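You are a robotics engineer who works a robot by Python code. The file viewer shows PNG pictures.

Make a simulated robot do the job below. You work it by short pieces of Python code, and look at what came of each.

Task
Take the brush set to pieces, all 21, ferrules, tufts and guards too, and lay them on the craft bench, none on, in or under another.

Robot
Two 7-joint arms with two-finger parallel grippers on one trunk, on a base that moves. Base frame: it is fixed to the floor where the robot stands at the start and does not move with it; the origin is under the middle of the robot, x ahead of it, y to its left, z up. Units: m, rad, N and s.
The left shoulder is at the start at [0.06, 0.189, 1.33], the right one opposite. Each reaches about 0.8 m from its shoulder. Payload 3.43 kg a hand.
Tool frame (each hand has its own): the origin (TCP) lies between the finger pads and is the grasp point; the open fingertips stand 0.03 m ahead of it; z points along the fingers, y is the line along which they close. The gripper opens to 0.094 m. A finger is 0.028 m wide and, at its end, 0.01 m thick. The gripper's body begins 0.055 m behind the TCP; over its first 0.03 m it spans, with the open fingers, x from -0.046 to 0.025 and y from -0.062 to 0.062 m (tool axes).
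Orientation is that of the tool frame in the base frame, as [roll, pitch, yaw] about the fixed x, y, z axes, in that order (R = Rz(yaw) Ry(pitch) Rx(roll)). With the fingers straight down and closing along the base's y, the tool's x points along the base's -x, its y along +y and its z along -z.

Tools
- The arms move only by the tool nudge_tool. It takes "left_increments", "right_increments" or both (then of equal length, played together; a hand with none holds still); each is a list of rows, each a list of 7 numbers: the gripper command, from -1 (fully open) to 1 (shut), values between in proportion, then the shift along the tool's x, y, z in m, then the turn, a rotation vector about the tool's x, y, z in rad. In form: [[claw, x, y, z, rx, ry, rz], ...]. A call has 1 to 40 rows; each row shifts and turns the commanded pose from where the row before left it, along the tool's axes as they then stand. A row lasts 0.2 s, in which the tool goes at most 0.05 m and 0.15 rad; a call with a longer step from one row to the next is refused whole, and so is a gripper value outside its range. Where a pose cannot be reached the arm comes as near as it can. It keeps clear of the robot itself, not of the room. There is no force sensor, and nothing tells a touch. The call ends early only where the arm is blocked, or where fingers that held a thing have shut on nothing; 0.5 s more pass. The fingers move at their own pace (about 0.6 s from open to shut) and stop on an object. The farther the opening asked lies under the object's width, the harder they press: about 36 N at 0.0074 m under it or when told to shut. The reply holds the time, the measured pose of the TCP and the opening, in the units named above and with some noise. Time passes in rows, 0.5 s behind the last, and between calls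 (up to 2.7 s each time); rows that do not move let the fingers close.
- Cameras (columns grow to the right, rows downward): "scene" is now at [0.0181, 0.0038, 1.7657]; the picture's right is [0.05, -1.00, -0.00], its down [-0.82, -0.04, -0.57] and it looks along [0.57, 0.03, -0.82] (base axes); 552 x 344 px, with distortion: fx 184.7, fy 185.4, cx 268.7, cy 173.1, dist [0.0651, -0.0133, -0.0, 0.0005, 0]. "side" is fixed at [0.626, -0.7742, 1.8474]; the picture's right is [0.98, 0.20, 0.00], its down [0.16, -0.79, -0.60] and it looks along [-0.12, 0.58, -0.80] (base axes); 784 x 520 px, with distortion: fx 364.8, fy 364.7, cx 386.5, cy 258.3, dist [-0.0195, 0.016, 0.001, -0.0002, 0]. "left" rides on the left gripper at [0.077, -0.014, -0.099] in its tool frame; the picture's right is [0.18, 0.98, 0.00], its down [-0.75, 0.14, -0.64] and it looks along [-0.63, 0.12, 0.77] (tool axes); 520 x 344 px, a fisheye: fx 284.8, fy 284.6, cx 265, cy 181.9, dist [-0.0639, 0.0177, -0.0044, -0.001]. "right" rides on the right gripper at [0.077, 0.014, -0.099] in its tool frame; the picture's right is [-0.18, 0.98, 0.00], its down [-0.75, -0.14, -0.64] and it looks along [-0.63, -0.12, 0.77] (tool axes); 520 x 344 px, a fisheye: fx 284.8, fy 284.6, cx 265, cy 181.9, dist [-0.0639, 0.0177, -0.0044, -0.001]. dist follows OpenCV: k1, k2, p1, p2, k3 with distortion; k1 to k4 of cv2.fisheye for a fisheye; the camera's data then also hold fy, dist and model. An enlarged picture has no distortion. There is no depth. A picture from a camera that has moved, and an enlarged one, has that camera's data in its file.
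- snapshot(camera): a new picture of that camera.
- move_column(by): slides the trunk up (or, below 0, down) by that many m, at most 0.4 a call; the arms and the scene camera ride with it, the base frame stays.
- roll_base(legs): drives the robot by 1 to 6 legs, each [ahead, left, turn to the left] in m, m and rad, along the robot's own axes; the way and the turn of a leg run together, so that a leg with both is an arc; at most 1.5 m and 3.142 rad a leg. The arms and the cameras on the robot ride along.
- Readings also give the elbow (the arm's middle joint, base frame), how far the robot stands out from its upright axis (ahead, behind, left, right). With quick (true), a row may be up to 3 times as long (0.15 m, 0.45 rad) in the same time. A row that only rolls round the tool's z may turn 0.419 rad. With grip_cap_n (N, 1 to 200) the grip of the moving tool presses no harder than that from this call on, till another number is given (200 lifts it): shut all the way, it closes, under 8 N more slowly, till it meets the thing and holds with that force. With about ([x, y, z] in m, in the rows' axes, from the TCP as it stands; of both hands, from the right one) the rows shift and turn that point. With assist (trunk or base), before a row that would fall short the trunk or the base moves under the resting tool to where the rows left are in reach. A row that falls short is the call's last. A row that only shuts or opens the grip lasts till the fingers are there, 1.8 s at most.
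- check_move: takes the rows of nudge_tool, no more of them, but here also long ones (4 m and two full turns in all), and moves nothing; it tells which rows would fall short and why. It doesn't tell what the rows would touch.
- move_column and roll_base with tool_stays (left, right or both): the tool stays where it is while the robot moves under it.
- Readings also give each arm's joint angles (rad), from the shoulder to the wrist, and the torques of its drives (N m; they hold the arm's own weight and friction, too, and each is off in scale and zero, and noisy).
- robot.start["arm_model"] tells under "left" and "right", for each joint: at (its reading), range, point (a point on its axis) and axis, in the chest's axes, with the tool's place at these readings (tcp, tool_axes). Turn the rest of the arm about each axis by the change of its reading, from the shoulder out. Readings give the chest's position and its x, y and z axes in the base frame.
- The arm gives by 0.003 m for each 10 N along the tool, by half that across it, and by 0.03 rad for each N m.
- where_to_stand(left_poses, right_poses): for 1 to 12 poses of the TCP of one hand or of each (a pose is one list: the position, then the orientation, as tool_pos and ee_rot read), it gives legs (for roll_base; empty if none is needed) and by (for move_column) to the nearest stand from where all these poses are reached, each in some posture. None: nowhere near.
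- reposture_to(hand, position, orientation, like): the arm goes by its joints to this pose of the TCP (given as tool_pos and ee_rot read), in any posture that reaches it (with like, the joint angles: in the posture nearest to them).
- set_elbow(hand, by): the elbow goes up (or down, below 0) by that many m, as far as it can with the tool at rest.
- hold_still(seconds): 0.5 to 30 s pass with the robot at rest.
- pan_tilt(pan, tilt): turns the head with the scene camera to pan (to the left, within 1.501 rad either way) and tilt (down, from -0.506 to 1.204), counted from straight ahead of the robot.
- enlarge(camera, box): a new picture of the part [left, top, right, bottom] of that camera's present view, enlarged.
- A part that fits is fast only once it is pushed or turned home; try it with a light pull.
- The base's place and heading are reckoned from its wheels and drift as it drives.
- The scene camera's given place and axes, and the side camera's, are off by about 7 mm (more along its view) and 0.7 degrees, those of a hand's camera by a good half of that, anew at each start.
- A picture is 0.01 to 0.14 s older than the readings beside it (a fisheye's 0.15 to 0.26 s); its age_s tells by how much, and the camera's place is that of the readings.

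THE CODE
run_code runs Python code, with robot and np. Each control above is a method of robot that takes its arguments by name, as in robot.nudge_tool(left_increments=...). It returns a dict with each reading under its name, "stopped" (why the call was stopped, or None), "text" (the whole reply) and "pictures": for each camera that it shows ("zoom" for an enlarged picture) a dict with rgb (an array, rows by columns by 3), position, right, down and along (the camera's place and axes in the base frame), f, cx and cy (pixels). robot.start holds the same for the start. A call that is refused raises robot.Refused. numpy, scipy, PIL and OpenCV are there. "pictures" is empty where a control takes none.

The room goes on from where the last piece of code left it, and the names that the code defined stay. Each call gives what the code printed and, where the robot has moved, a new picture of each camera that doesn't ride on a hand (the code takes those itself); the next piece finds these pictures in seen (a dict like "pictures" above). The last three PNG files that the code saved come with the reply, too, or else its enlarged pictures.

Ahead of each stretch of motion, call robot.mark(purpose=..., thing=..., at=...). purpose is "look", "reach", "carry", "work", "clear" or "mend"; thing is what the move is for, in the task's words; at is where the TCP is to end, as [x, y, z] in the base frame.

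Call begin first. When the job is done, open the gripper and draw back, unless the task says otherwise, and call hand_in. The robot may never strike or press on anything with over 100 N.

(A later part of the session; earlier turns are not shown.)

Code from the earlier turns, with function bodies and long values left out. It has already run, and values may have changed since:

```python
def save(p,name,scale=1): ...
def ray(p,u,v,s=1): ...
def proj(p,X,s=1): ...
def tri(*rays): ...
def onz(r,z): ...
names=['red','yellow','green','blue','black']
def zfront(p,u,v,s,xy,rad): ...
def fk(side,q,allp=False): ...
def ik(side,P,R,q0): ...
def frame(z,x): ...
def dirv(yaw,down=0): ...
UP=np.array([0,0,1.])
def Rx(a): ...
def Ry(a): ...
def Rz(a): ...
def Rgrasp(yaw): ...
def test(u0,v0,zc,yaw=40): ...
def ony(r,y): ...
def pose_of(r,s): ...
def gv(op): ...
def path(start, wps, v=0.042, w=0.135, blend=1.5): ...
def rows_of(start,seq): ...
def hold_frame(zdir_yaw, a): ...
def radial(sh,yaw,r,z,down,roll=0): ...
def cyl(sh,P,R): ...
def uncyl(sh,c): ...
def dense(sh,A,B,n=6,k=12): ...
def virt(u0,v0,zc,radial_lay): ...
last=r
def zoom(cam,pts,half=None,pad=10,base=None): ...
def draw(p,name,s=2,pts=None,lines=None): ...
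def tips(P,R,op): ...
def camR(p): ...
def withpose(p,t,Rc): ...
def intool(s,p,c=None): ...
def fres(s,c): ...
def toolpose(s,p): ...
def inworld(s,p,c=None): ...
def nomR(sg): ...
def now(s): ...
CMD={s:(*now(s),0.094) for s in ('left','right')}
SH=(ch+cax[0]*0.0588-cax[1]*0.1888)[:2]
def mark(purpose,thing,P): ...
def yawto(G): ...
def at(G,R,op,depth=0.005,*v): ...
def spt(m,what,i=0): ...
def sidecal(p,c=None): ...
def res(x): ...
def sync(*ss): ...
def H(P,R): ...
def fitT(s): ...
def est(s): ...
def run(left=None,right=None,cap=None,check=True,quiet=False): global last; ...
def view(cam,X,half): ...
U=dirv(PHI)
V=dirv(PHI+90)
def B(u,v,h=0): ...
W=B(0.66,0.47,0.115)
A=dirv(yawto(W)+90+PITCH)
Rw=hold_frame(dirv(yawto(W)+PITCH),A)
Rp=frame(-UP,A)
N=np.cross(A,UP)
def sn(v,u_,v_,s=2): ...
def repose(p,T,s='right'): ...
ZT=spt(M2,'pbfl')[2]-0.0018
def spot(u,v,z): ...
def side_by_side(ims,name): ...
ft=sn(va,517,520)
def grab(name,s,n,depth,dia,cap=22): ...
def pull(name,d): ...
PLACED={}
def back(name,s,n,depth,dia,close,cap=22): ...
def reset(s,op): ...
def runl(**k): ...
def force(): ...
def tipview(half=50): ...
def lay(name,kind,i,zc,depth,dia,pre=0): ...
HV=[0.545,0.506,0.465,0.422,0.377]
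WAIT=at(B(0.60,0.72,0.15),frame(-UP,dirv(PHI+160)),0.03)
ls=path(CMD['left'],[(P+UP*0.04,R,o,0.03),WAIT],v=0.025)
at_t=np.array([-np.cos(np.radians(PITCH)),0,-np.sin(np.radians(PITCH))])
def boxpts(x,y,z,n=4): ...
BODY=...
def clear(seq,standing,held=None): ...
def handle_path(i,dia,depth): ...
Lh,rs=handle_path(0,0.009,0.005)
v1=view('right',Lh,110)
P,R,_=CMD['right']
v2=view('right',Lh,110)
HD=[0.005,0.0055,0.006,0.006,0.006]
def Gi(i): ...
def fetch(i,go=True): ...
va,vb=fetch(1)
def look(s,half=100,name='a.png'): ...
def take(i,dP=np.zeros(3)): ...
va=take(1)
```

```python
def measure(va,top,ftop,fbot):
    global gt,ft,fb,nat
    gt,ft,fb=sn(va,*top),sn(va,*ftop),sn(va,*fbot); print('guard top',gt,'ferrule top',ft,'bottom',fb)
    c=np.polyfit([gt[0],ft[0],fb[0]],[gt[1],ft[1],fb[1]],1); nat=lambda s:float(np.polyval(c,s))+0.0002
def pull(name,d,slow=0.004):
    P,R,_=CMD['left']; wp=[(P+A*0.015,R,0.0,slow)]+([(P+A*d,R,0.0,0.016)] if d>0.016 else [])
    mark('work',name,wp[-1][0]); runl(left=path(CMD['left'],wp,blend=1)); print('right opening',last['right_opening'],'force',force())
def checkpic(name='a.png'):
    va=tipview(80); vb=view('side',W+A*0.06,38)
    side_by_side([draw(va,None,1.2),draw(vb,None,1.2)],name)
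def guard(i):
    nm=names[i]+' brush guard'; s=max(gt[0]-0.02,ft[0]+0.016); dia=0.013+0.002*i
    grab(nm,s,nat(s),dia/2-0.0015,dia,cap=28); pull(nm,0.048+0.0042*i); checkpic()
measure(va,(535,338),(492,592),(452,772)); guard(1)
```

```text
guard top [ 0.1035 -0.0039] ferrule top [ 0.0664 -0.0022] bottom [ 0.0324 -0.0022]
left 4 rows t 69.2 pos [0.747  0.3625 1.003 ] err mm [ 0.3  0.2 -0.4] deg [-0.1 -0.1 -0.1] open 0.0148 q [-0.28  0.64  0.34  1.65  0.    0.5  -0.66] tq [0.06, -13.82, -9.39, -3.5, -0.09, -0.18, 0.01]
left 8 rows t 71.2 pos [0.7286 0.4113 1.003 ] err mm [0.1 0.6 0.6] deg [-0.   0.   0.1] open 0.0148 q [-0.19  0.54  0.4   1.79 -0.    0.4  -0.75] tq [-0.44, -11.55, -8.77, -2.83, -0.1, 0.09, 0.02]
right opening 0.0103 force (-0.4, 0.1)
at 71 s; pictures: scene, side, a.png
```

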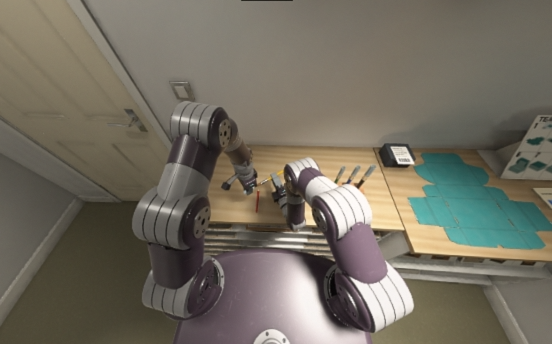

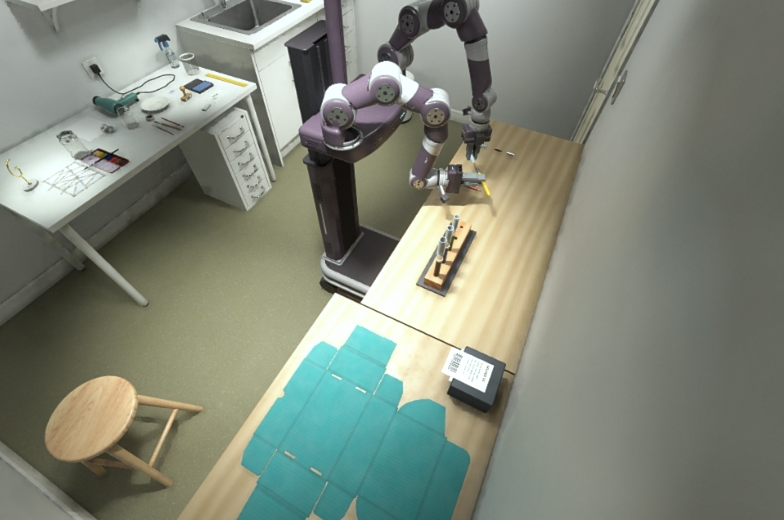

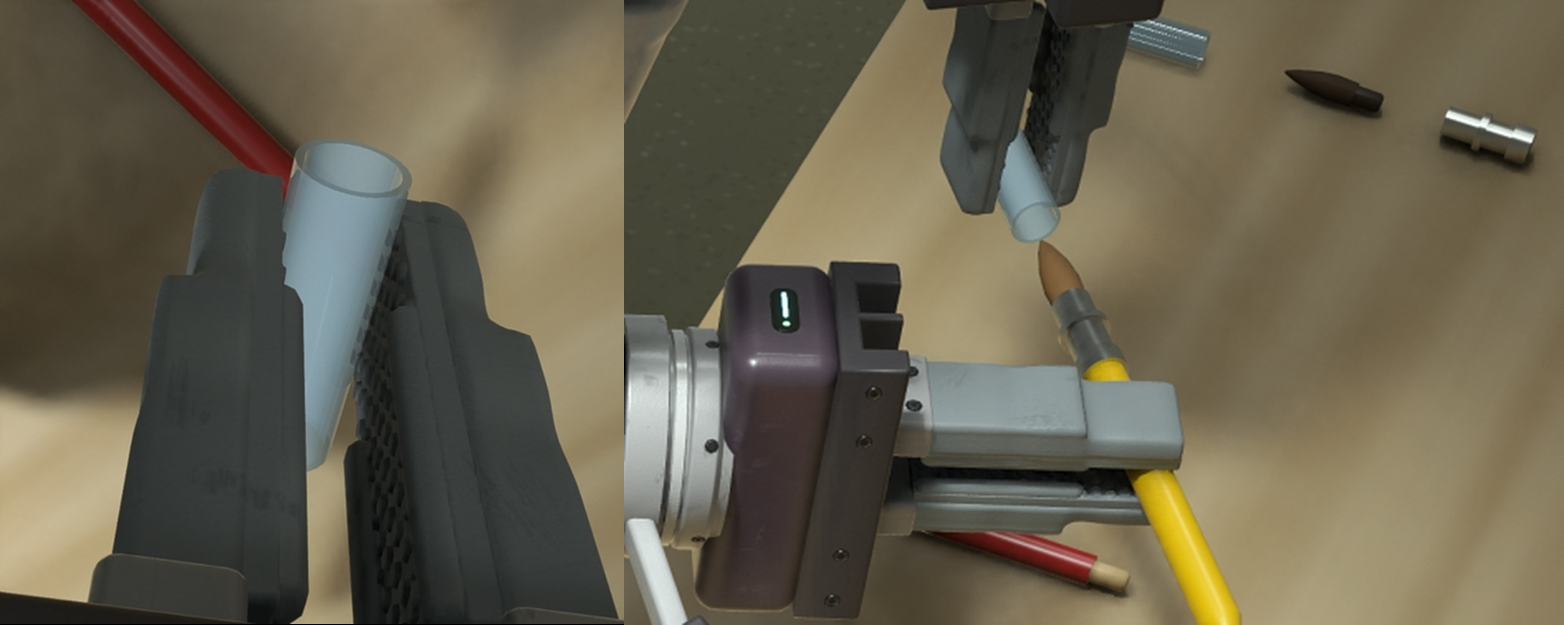

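```python
vt=tipview(80); o,d=ray(vt,352,168,1.2)
X,e=tri(ray(va,535,338,2),(o-A*0.0522,d)); print('height of axis vs W',X[2]-W[2],(X-W)@A,e)
a_,b_=ray(vt,293,157,1.2),ray(vt,411,180,1.2); print('dia if at W height',np.linalg.norm(onz(a_,W[2])-onz(b_,W[2])))
def guard_down(i):
    nm=names[i]+' brush guard'; dia=0.013+0.002*i
    v1=lay(nm,'guard',i,dia/2,dia/2-0.0015,dia-0.001,pre=0.008); draw(v1,'b.png',1)
    s=ft[0]+0.017; back(names[i]+' brush tuft',s,nat(s),0.0042+0.0008*i,0.009+0.002*i,False,cap=28)
    return look(ft[0],80)
if abs(X[2]-W[2])<0.002: va=guard_down(1)
```

```text
height of axis vs W 0.010550696007554983 0.10806748887122013 [0.0002, 0.0002]
dia if at W height 0.015620520707684521
at 71 s; pictures: 286_zoom.png
```

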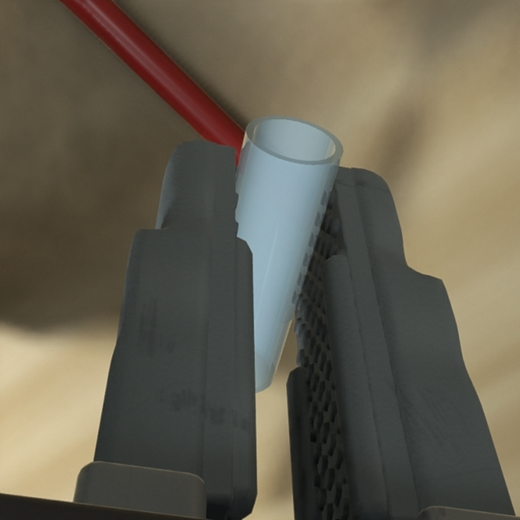

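```python
P,R,_=CMD['left']; Cg=P+R[:,2]*0.024
def ring(c,r,n=16): return np.array([c+r*(np.cos(t)*N+np.sin(t)*UP) for t in np.linspace(0,2*np.pi,n,endpoint=False)])
e1=onz(ray(vt,352,168,1.2),Cg[2]); print(R.T@(e1-P))
pts=np.vstack([tips(P,R,0.0155),ring(e1,0.0075),ring(e1-A*0.0475,0.0075)])
v1=view('left',Cg+A*0.005,50); v2=view('side',Cg,22); v3=view('scene',Cg,22)
draw(v1,'a.png',2,pts); draw(v2,'b.png',1.5,pts); draw(v3,'c.png',2,pts)
```

```text
[0.0194 0.0001 0.024 ]
at 71 s; pictures: a.png, b.png, c.png
```

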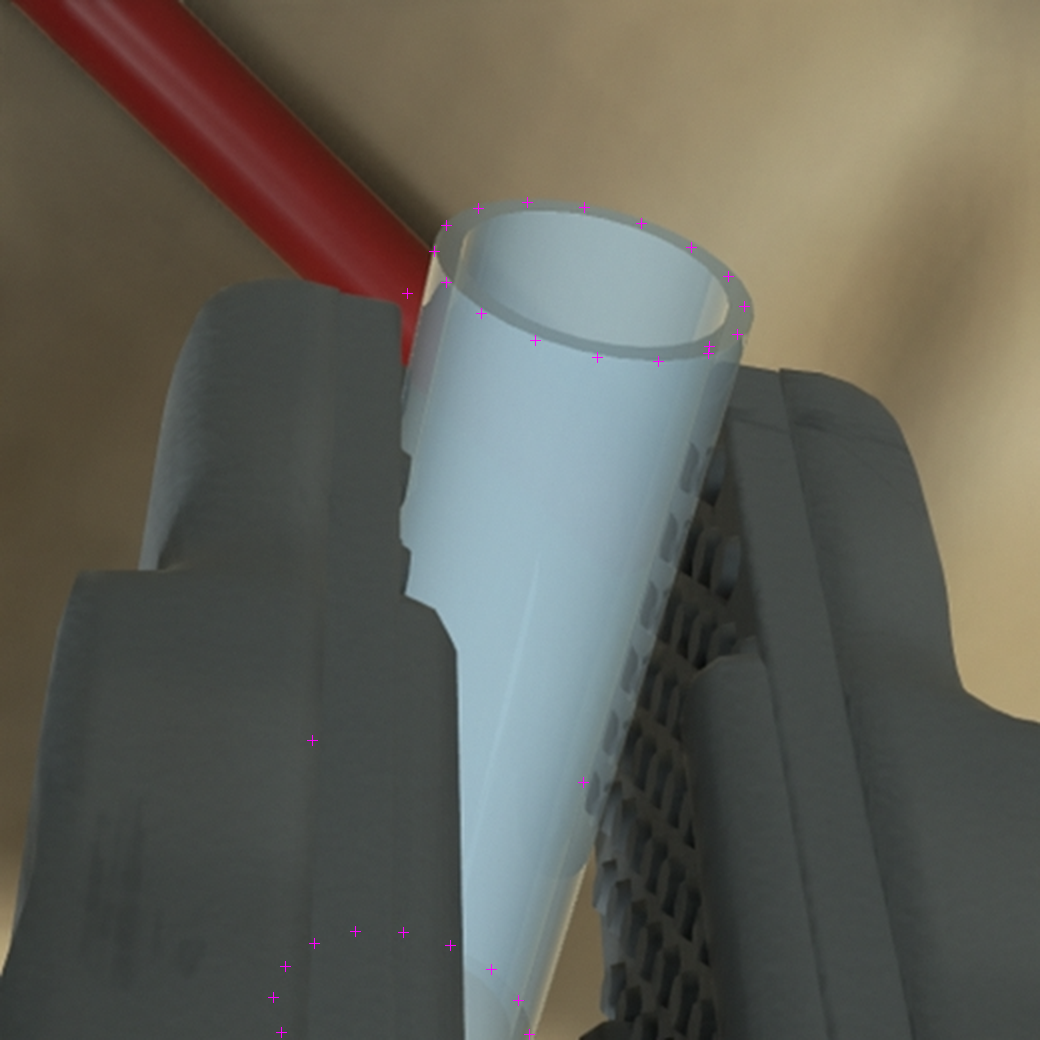

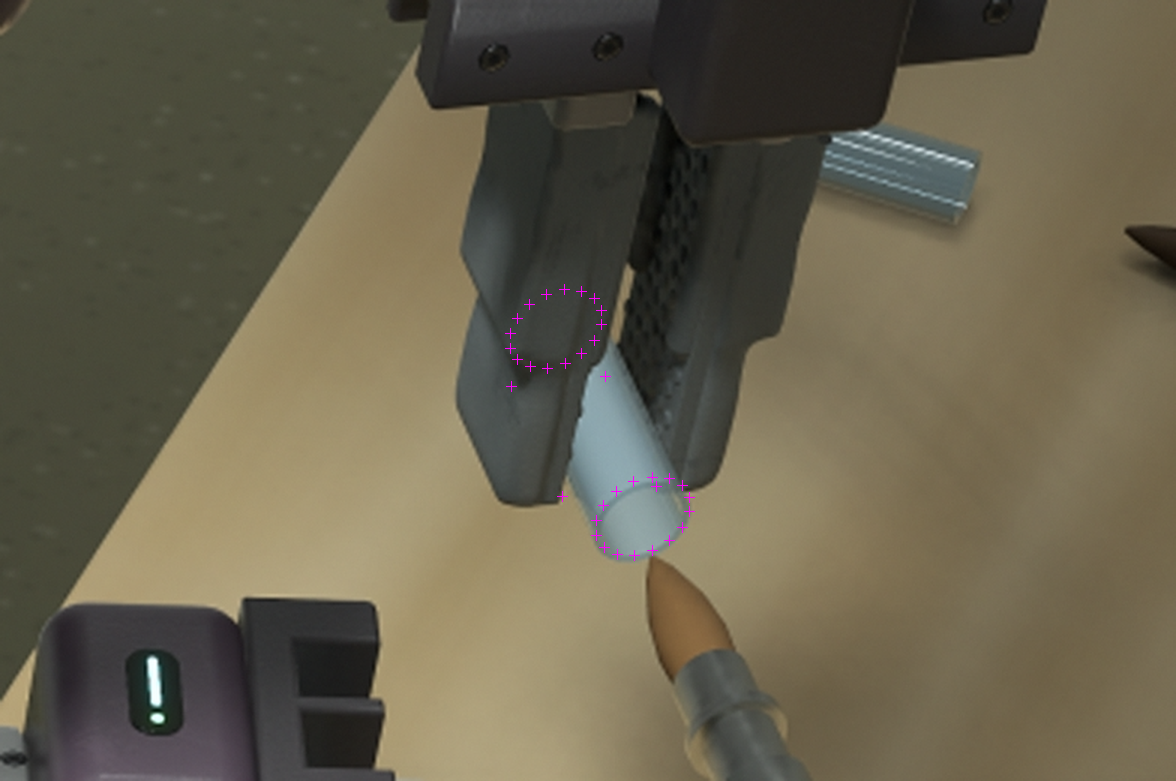

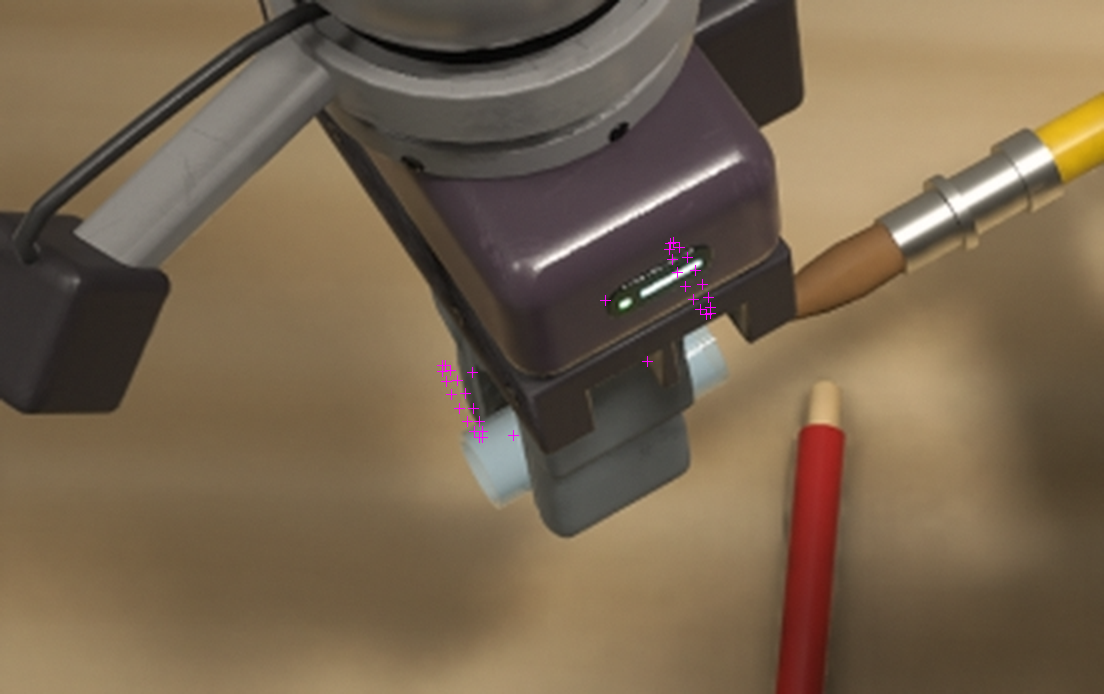

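```python
va=guard_down(1)
```

```text
left 12 rows t 74.3 pos [0.7639 0.6218 0.8939] err mm [ 0.2  1.5 -0.1] deg [-0.3  0.1  0.1] open 0.0148 q [ 0.4   0.82  0.5   1.61  0.02  0.21 -0.42] tq [-0.11, -13.47, -8.07, -1.71, 0.01, 0.05, 0.0]
left 11 rows t 78.0 pos [0.7471 0.3623 1.032 ] err mm [ 1.1 -0.8  0.1] deg [-0.1  0.  -0.3] open 0.0268 q [-0.28  0.57  0.35  1.65  0.    0.57 -0.67] tq [-0.17, -13.19, -9.08, -3.47, 0.02, -0.03, 0.01]
at 78 s; pictures: scene, side, b.png, a.png
```

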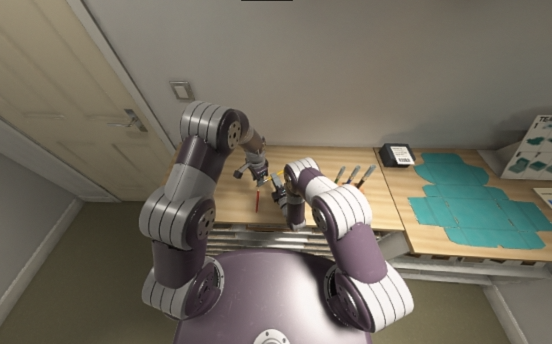

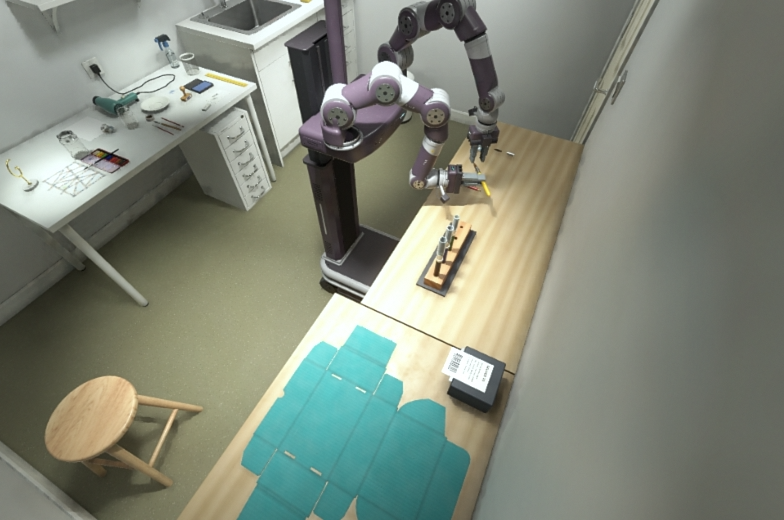

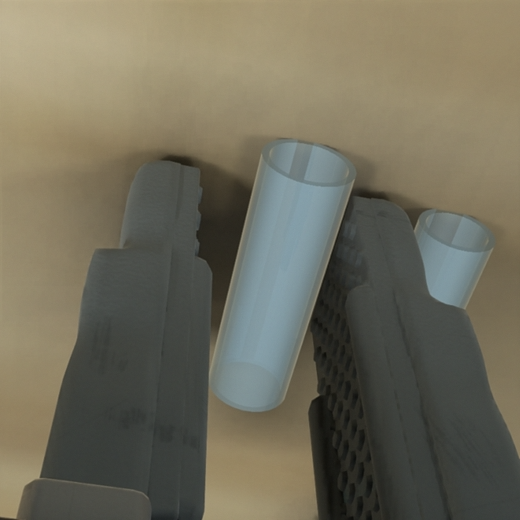

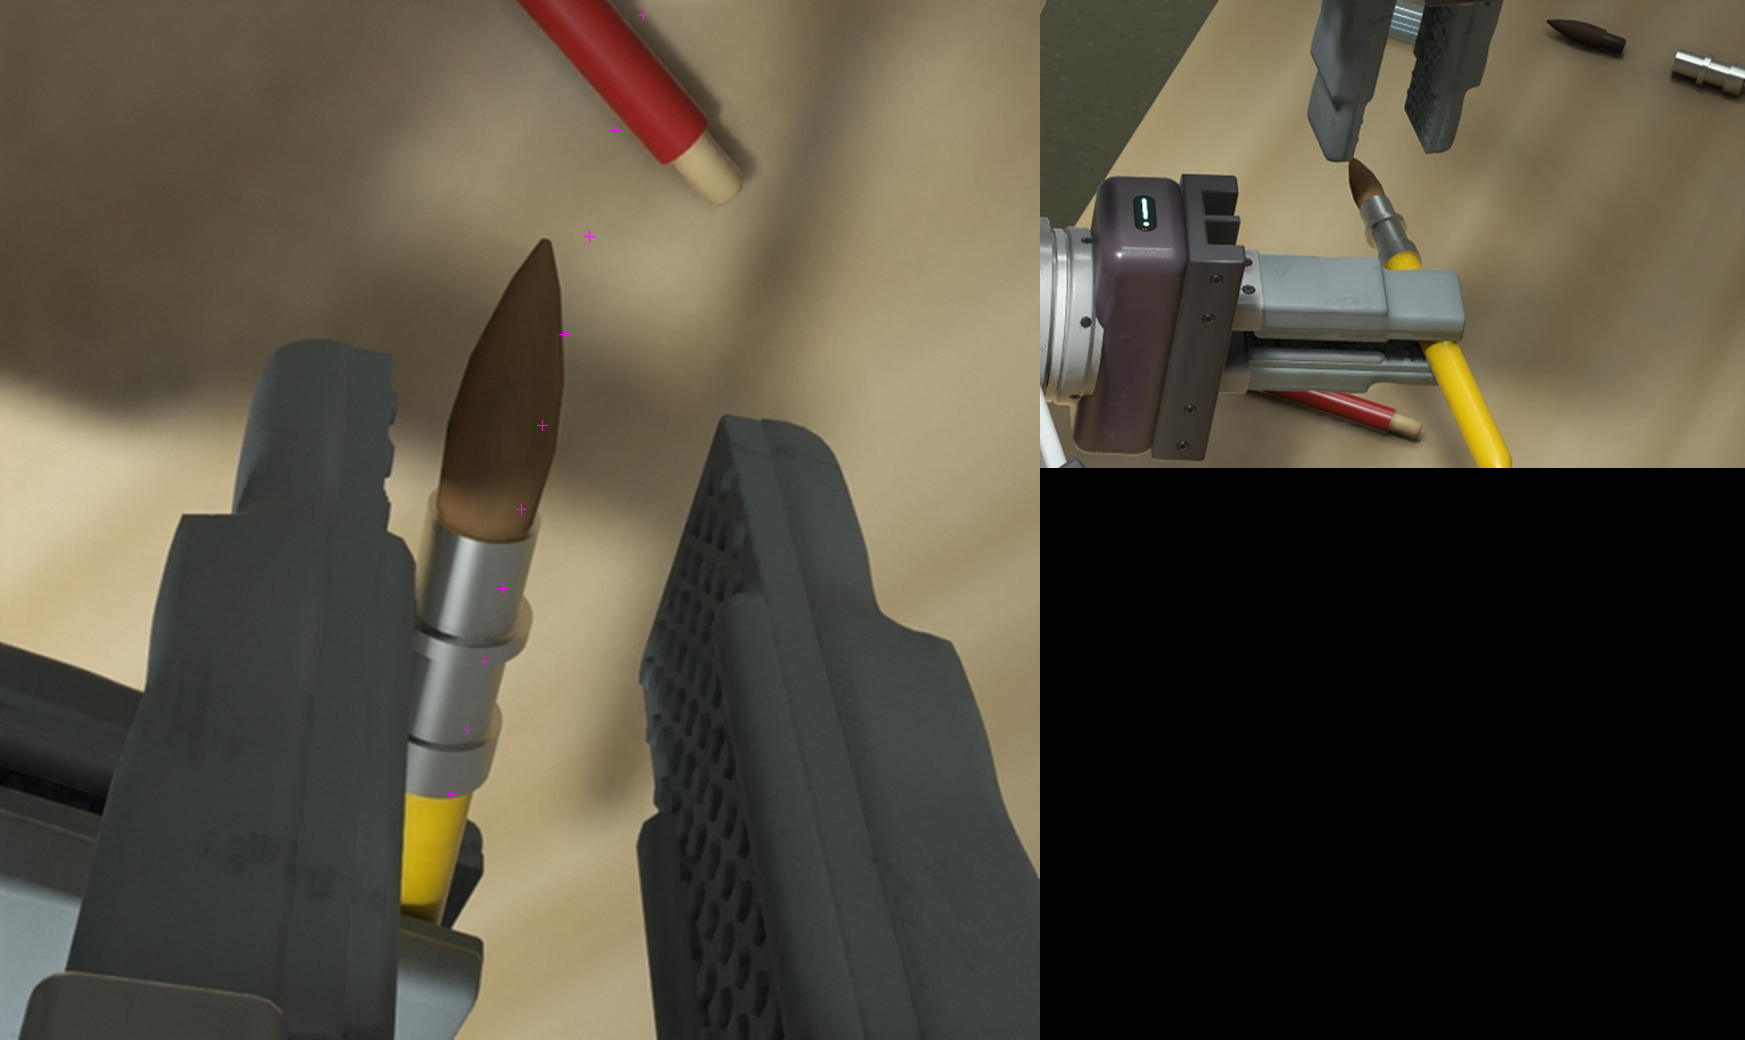

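```python
def tuft(i):
    nm=names[i]+' brush tuft'; s=ft[0]+0.0158
    grab(nm,s,nat(ft[0]+0.007),0.0042+0.0008*i,0.009+0.002*i,cap=28); pull(nm,0.026+0.001*i); checkpic()
measure(va,(546,240),(485,513),(447,765)); tuft(1)
```

```text
guard top [ 0.0989 -0.0038] ferrule top [ 0.0689 -0.0036] bottom [ 0.0344 -0.0013]
left 4 rows t 80.1 pos [0.7466 0.3635 1.004 ] err mm [ 0.7  0.1 -0.1] deg [ 0.1  0.  -0.1] open 0.0096 q [-0.28  0.62  0.38  1.63 -0.01  0.51 -0.66] tq [-0.22, -12.63, -9.33, -3.55, -0.05, -0.08, -0.03]
left 6 rows t 81.7 pos [0.7371 0.3887 1.004 ] err mm [-0.5  0.4 -0.7] deg [ 0.2  0.  -0.2] open 0.0096 q [-0.24  0.57  0.41  1.71 -0.01  0.45 -0.7 ] tq [0.02, -12.67, -8.84, -2.71, -0.08, -0.06, 0.02]
right opening 0.0103 force (-0.2, 0.1)
at 82 s; pictures: scene, side, a.png
```

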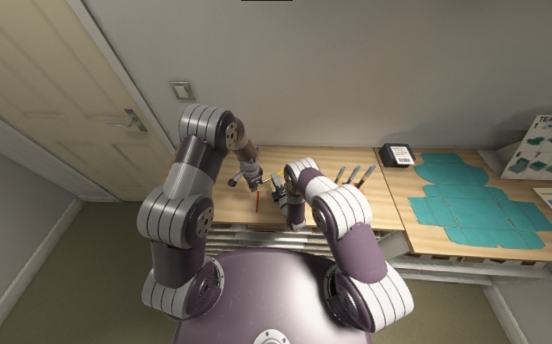

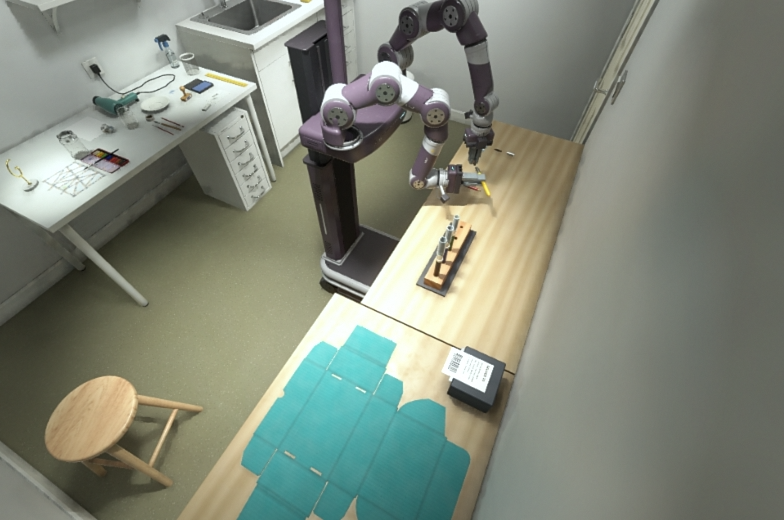

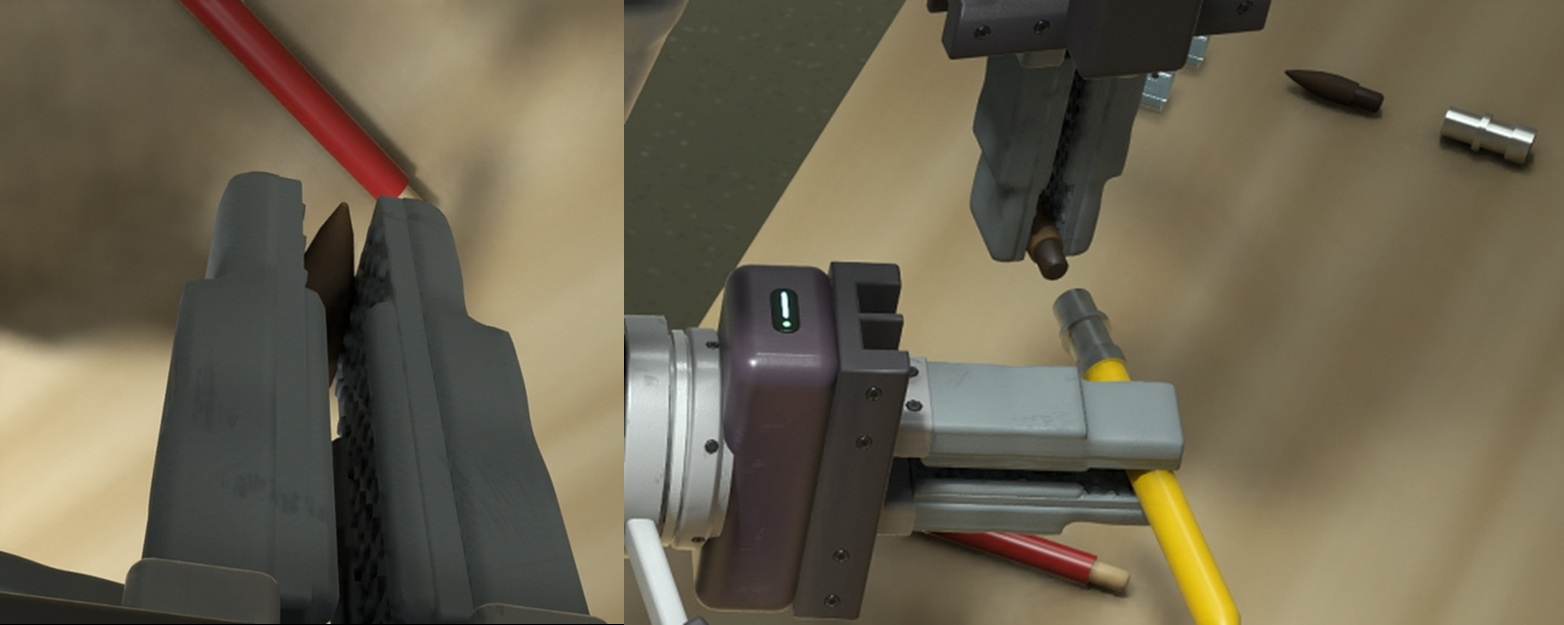

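```python
def ferrule(i):
    dt=0.0042+0.0008*i
    v1=lay(names[i]+' brush tuft','tuft',i,dt+0.0008,dt,0.008+0.002*i,pre=0.006); draw(v1,'b.png',1)
    nm=names[i]+' brush ferrule'; s=fb[0]+0.0125+0.0018*i; dia=0.013+0.002*i
    back(nm,s,nat(s),dia/2-0.001,dia,True,cap=200); pull(nm,0.015,slow=0.003); checkpic()
ferrule(1)
```

```text
left 12 rows t 85.1 pos [0.8313 0.603  0.8932] err mm [0.4 0.2 0.5] deg [-0.2 -0.   0.1] open 0.0097 q [ 0.33  0.96  0.4   1.36  0.01  0.41 -0.35] tq [-0.1, -14.75, -9.02, -2.82, 0.03, 0.1, -0.02]
left 14 rows t 89.8 pos [0.7603 0.3302 1.0025] err mm [-0.8  0.2  0.7] deg [0.1 0.2 0.1] open 0.0142 q [-0.33  0.69  0.36  1.5   0.    0.59 -0.62] tq [0.92, -13.9, -8.97, -3.21, -0.27, -0.04, 0.08]
left 7 rows t 91.4 pos [0.755  0.3442 1.0025] err mm [-0.2  0.4 -0.1] deg [ 0.1 -0.  -0. ] open 0.0141 q [-0.31  0.66  0.38  1.54 -0.01  0.56 -0.63] tq [-0.25, -13.5, -9.54, -3.18, -0.03, 0.1, 0.05]
right opening 0.0106 force (-0.4, 0.2)
at 91 s; pictures: scene, side, b.png, a.png
```

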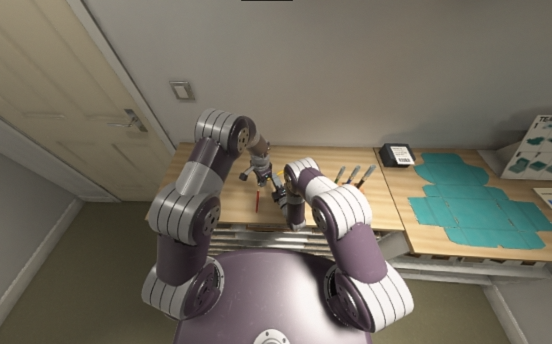

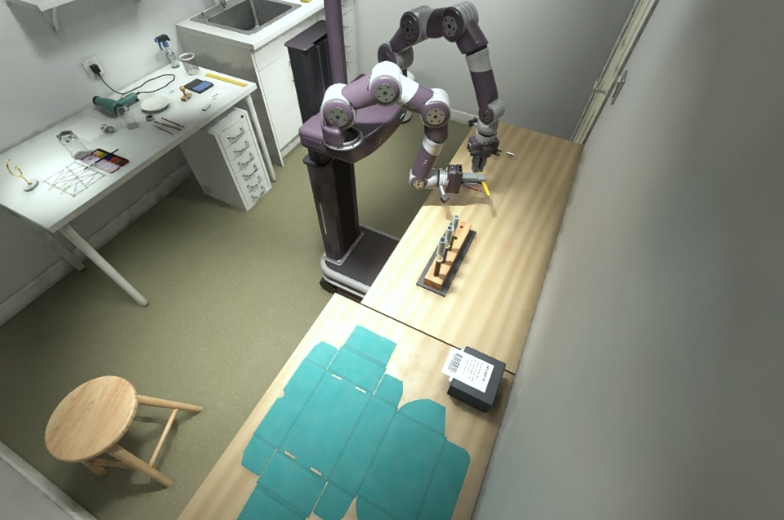

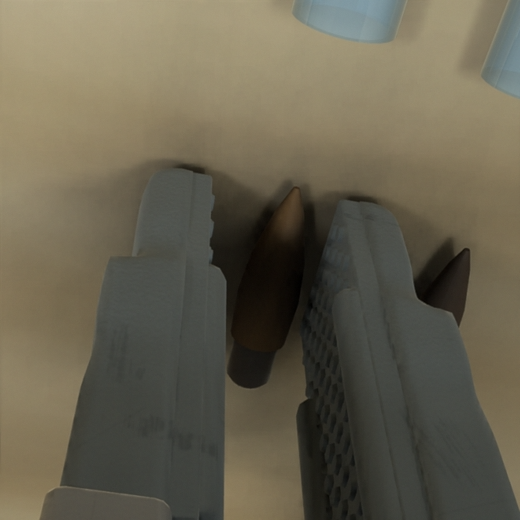

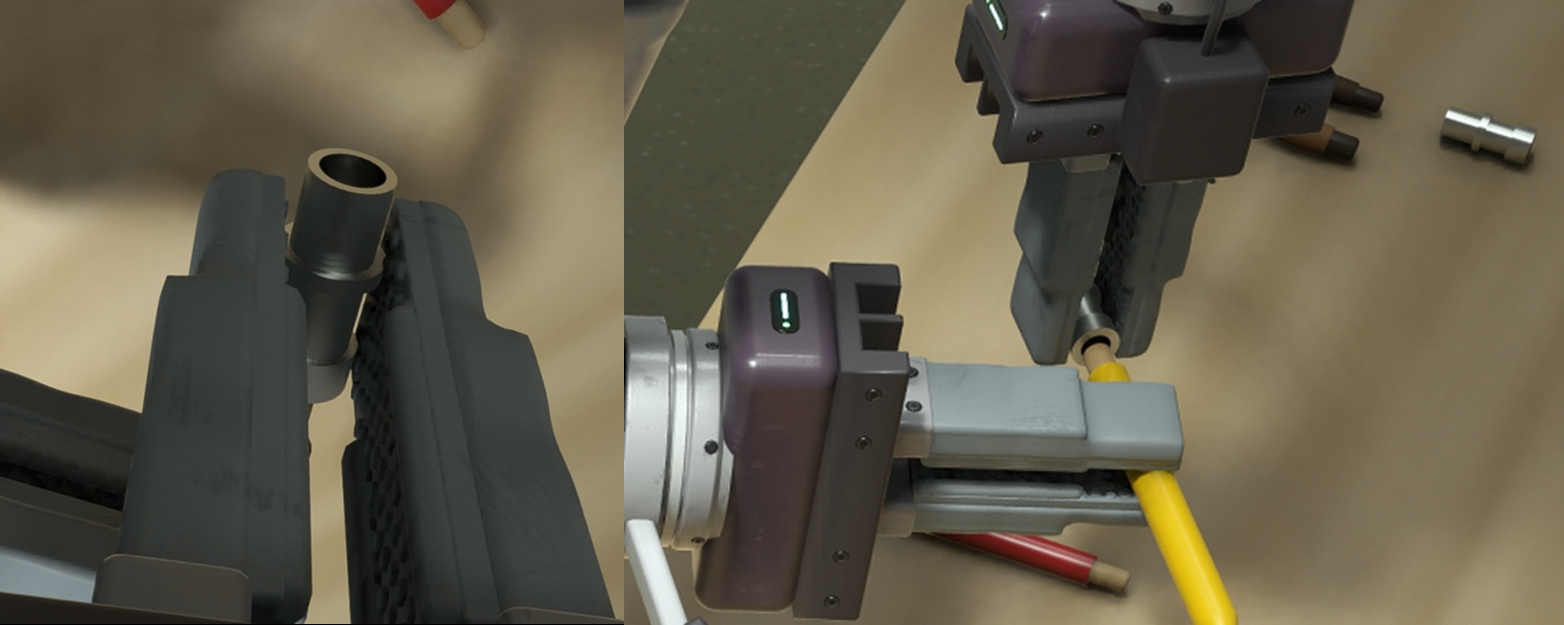

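```python
def finish(i):
    dia=0.013+0.002*i
    v1=lay(names[i]+' brush ferrule','ferrule',i,dia/2+0.0002,dia/2-0.001,dia-0.001,pre=0.02)
    nm=names[i]+' brush handle'
    Lh,rs=handle_path(i,0.009+0.002*i,HD[i]); c=clear(rs[:-4],range(i+1,5),(-0.082,0.05)); print(c,clear(rs,range(i+1,5),(-0.082,0.05)))
    assert c['brush']>0.02 and c['block']>0.015 and c['bench']>0.03
    P,R,o=CMD['left']; ls=path(CMD['left'],[(P+UP*0.04,R,o,0.03),WAIT],v=0.025)
    mark('carry',nm,rs[-1][0]); run(right=rs,left=ls)
    P,R,_=CMD['right']; mark('clear',nm,P); run(right=[(P,R,0.018+0.002*i)],quiet=True); PLACED[nm]=Lh
    v2=view('right',Lh,110); side_by_side([draw(v1,None,1),draw(v2,None,1)],'b.png')
def overview(): draw(view('side',B(0.62,0.62),65),'c.png',1.5)
finish(1); ROW={'guard':0.552,'tuft':0.634,'ferrule':0.703}
va,vb=fetch(2); overview()
```

```text
left 13 rows t 95.2 pos [0.8939 0.5856 0.8936] err mm [0.6 0.8 0.8] deg [-0.2 -0.  -0.1] open 0.0141 q [ 0.29  1.15  0.28  1.07  0.    0.64 -0.3 ] tq [-0.57, -16.91, -10.12, -3.48, -0.02, 0.13, 0.05]
{'bench': 0.04, 'block': 0.059, 'brush': 0.154} {'bench': 0.008, 'block': 0.059, 'brush': 0.154}
left 23 rows t 101.5 pos [0.7885 0.5423 1.039 ] err mm [-0.   0.3 -0.5] deg [ 0.1 -0.3 -0.2] open 0.0302 q [ 0.18  0.5   0.39  1.72 -0.    0.53 -0.54] tq [-0.15, -11.98, -9.07, -3.35, -0.01, 0.02, 0.01]
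right 23 rows t 101.5 pos [0.7409 0.3334 0.8951] err mm [ 0.3 -0.5 -0.4] deg [-0.2  0.   0.2] open 0.0106 q [-0.49  1.25  0.1   1.19  0.13  0.79  0.39] tq [0.02, -17.39, -9.18, -2.99, 0.04, 0.35, 0.03]
20 {'bench': 0.016, 'block': 0.052, 'brush': 0.06} {'bench': 0.084, 'block': 0.097, 'brush': 0.063}
right 20 rows t 107.1 pos [0.6803 0.0163 0.955 ] err mm [-0.6 -1.6 -1.9] deg [ 0.1 -0.1  0.1] open 0.0313 q [ 0.21  0.87  0.95  1.59 -0.   -1.64  0.  ] tq [-0.28, -12.05, -5.52, -0.38, 0.04, -1.12, 0.05]
at 107 s; pictures: scene, side, b.png, a.png, c.png
```

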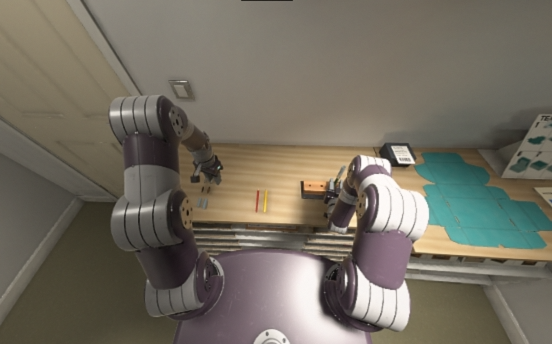

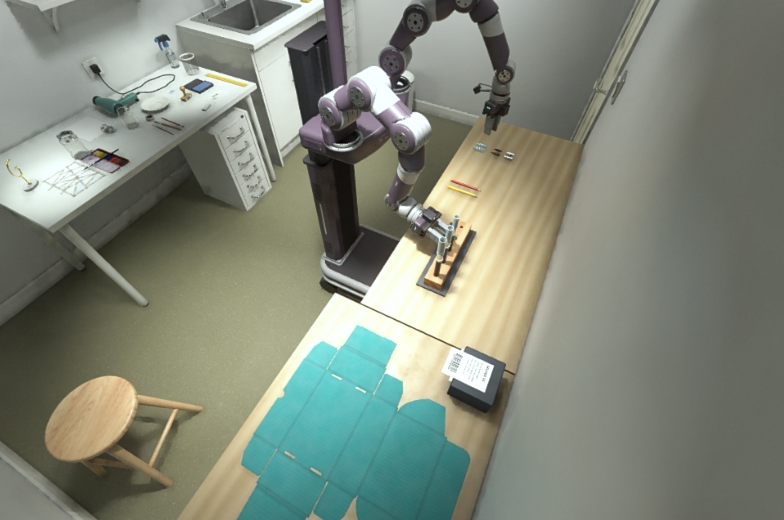

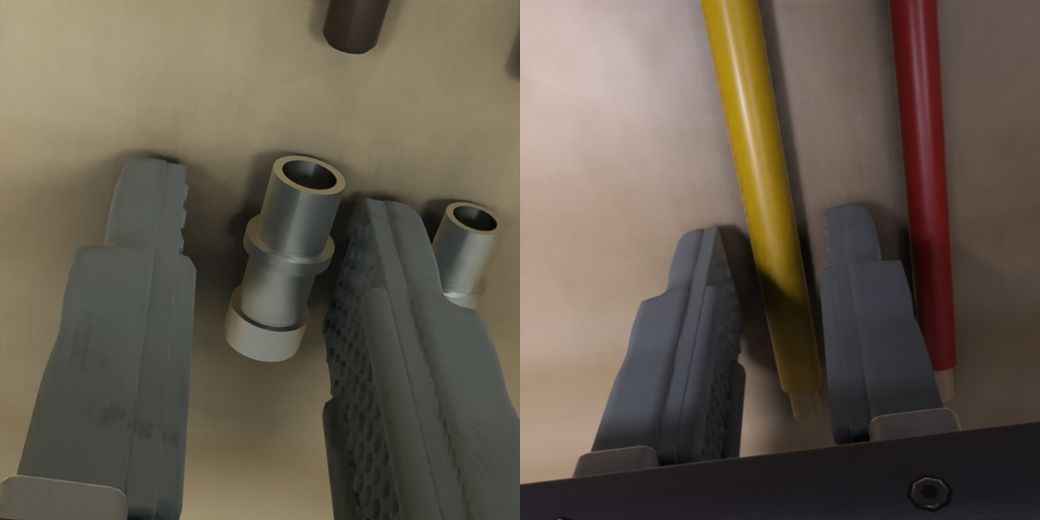

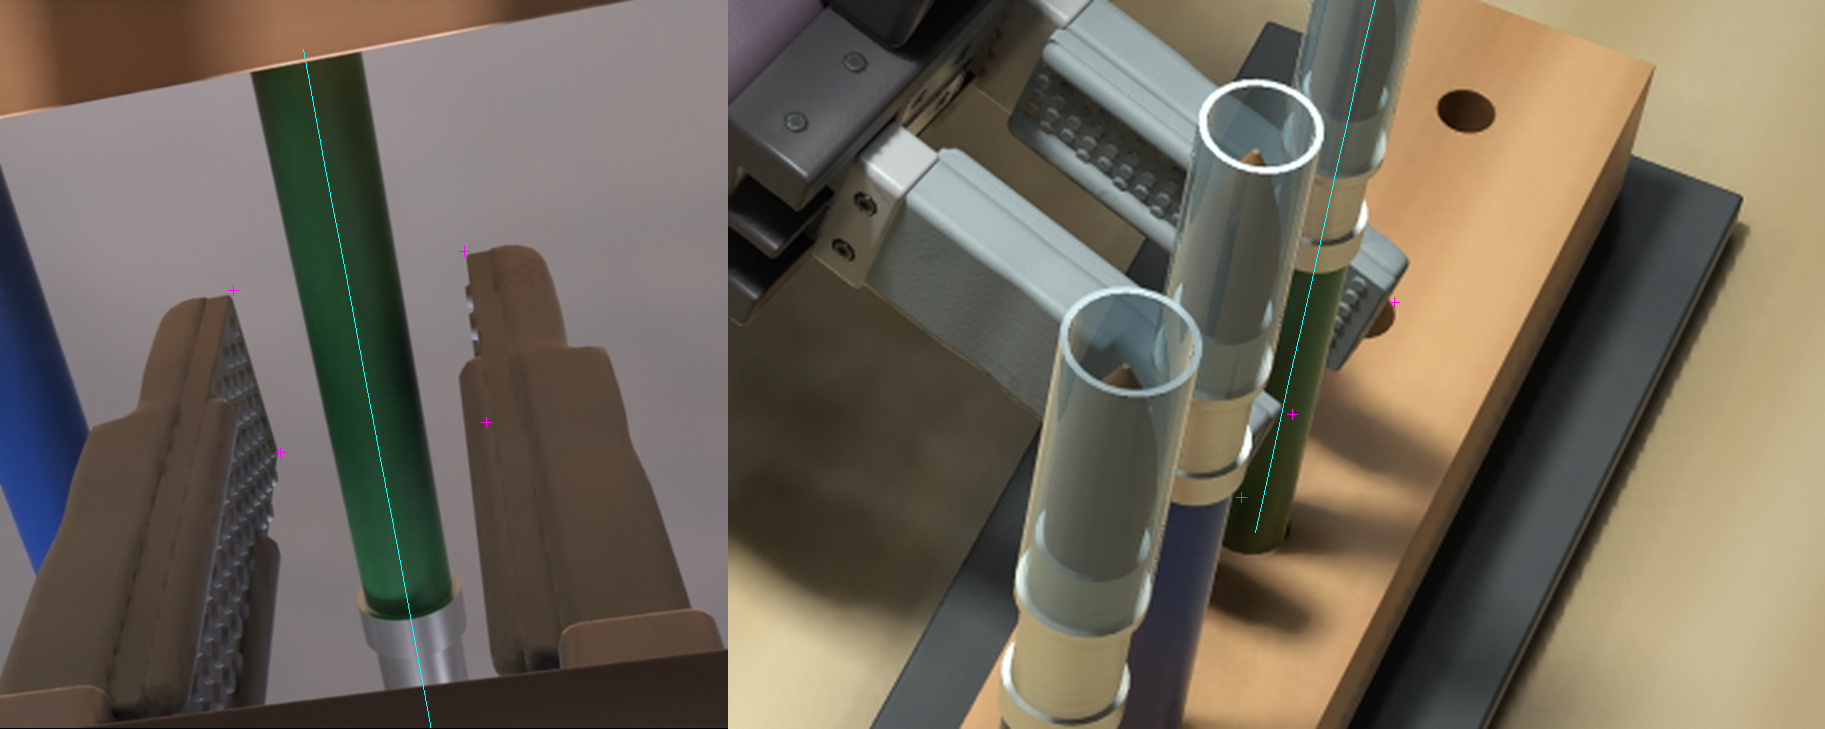

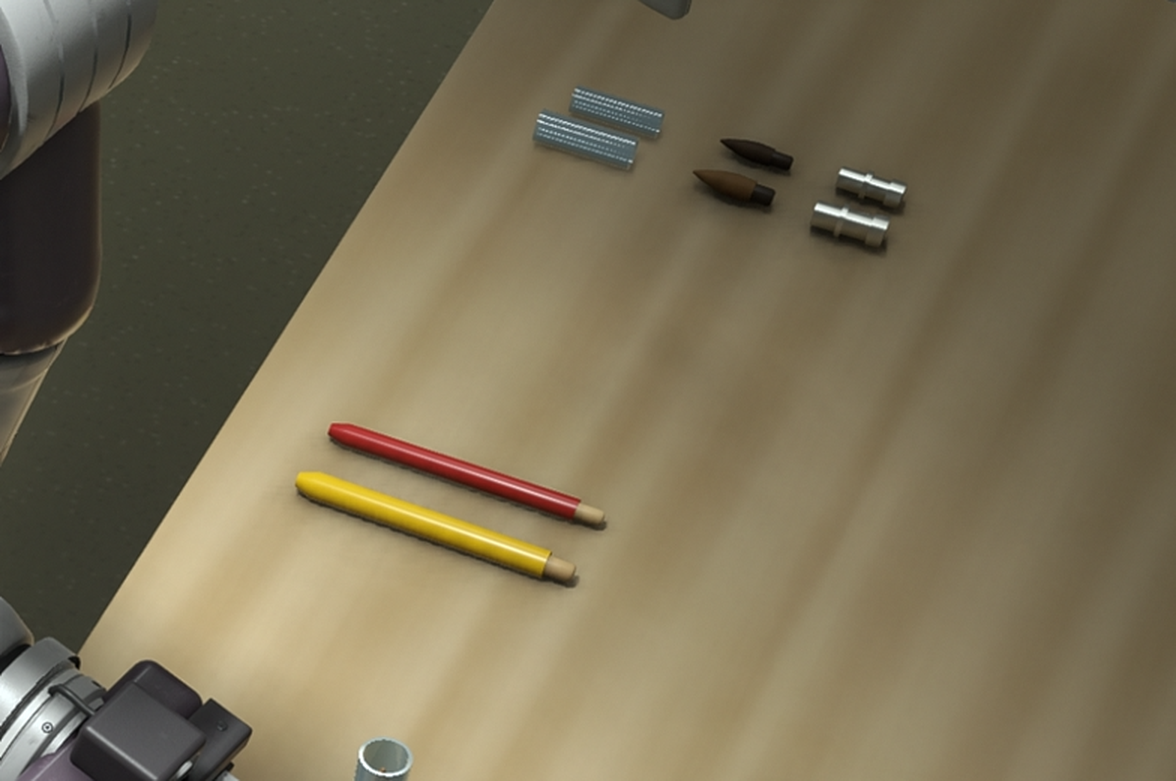

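```python
def take(i,dP=np.zeros(3)):
    work=at(W,Rw,0.0,HD[i])
    def plan(P,R):
        up=(P+UP*(0.056+0.003*i),R,0.0,0.02)
        return path((P,R,0.0),[(P+UP*0.01,R,0.0,0.008),up]+dense(SH,up,work,6),blend=1.0,w=0.145)
    P,R,_=CMD['right']; P=P+dP
    c=clear(plan(P,R)[4:],range(i+1,5),(-0.082,0.098+0.0072*i)); print(c); assert c['brush']>0.02 and c['block']>0.012
    mark('reach',names[i]+' brush handle',P); run(right=[(P,R,0.0)],quiet=True); print('opening',last['right_opening'])
    assert abs(last['right_opening']-(0.0088+0.0019*i))<0.002
    rs=plan(*CMD['right'][:2])
    hov=at(W+A*(0.080+0.0065*i)+UP*(0.03+0.001*i)-N*0.002,Rp,0.032+0.002*i,0.005)
    ls=path(CMD['left'],[hov],v=0.03); ls=[CMD['left']]*(len(rs)+1-len(ls))+ls
    mark('carry',names[i]+' brush',work[0]); run(right=rs,left=ls)
    return look(0.07+0.004*i)
va=take(2)
```

```text
{'bench': 0.05, 'block': 0.02, 'brush': 0.052}
opening 0.0127
left 18 rows t 112.3 pos [0.7446 0.3716 1.036 ] err mm [-0.3  0.4  0.7] deg [0.1 0.1 0.1] open 0.0362 q [-0.26  0.54  0.33  1.7  -0.    0.57 -0.68] tq [-0.18, -12.73, -9.23, -3.23, 0.03, 0.02, -0.03]
right 18 rows t 112.3 pos [0.7556 0.2817 0.979 ] err mm [-0.9 -0.2 -0. ] deg [-0.1 -0.2 -0.1] open 0.0127 q [-0.43  0.94  0.95  1.43  0.01 -1.74 -1.57] tq [-0.04, -13.1, -6.13, -0.82, -0.03, -1.13, 0.02]
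at 112 s; pictures: scene, side, a.png
```

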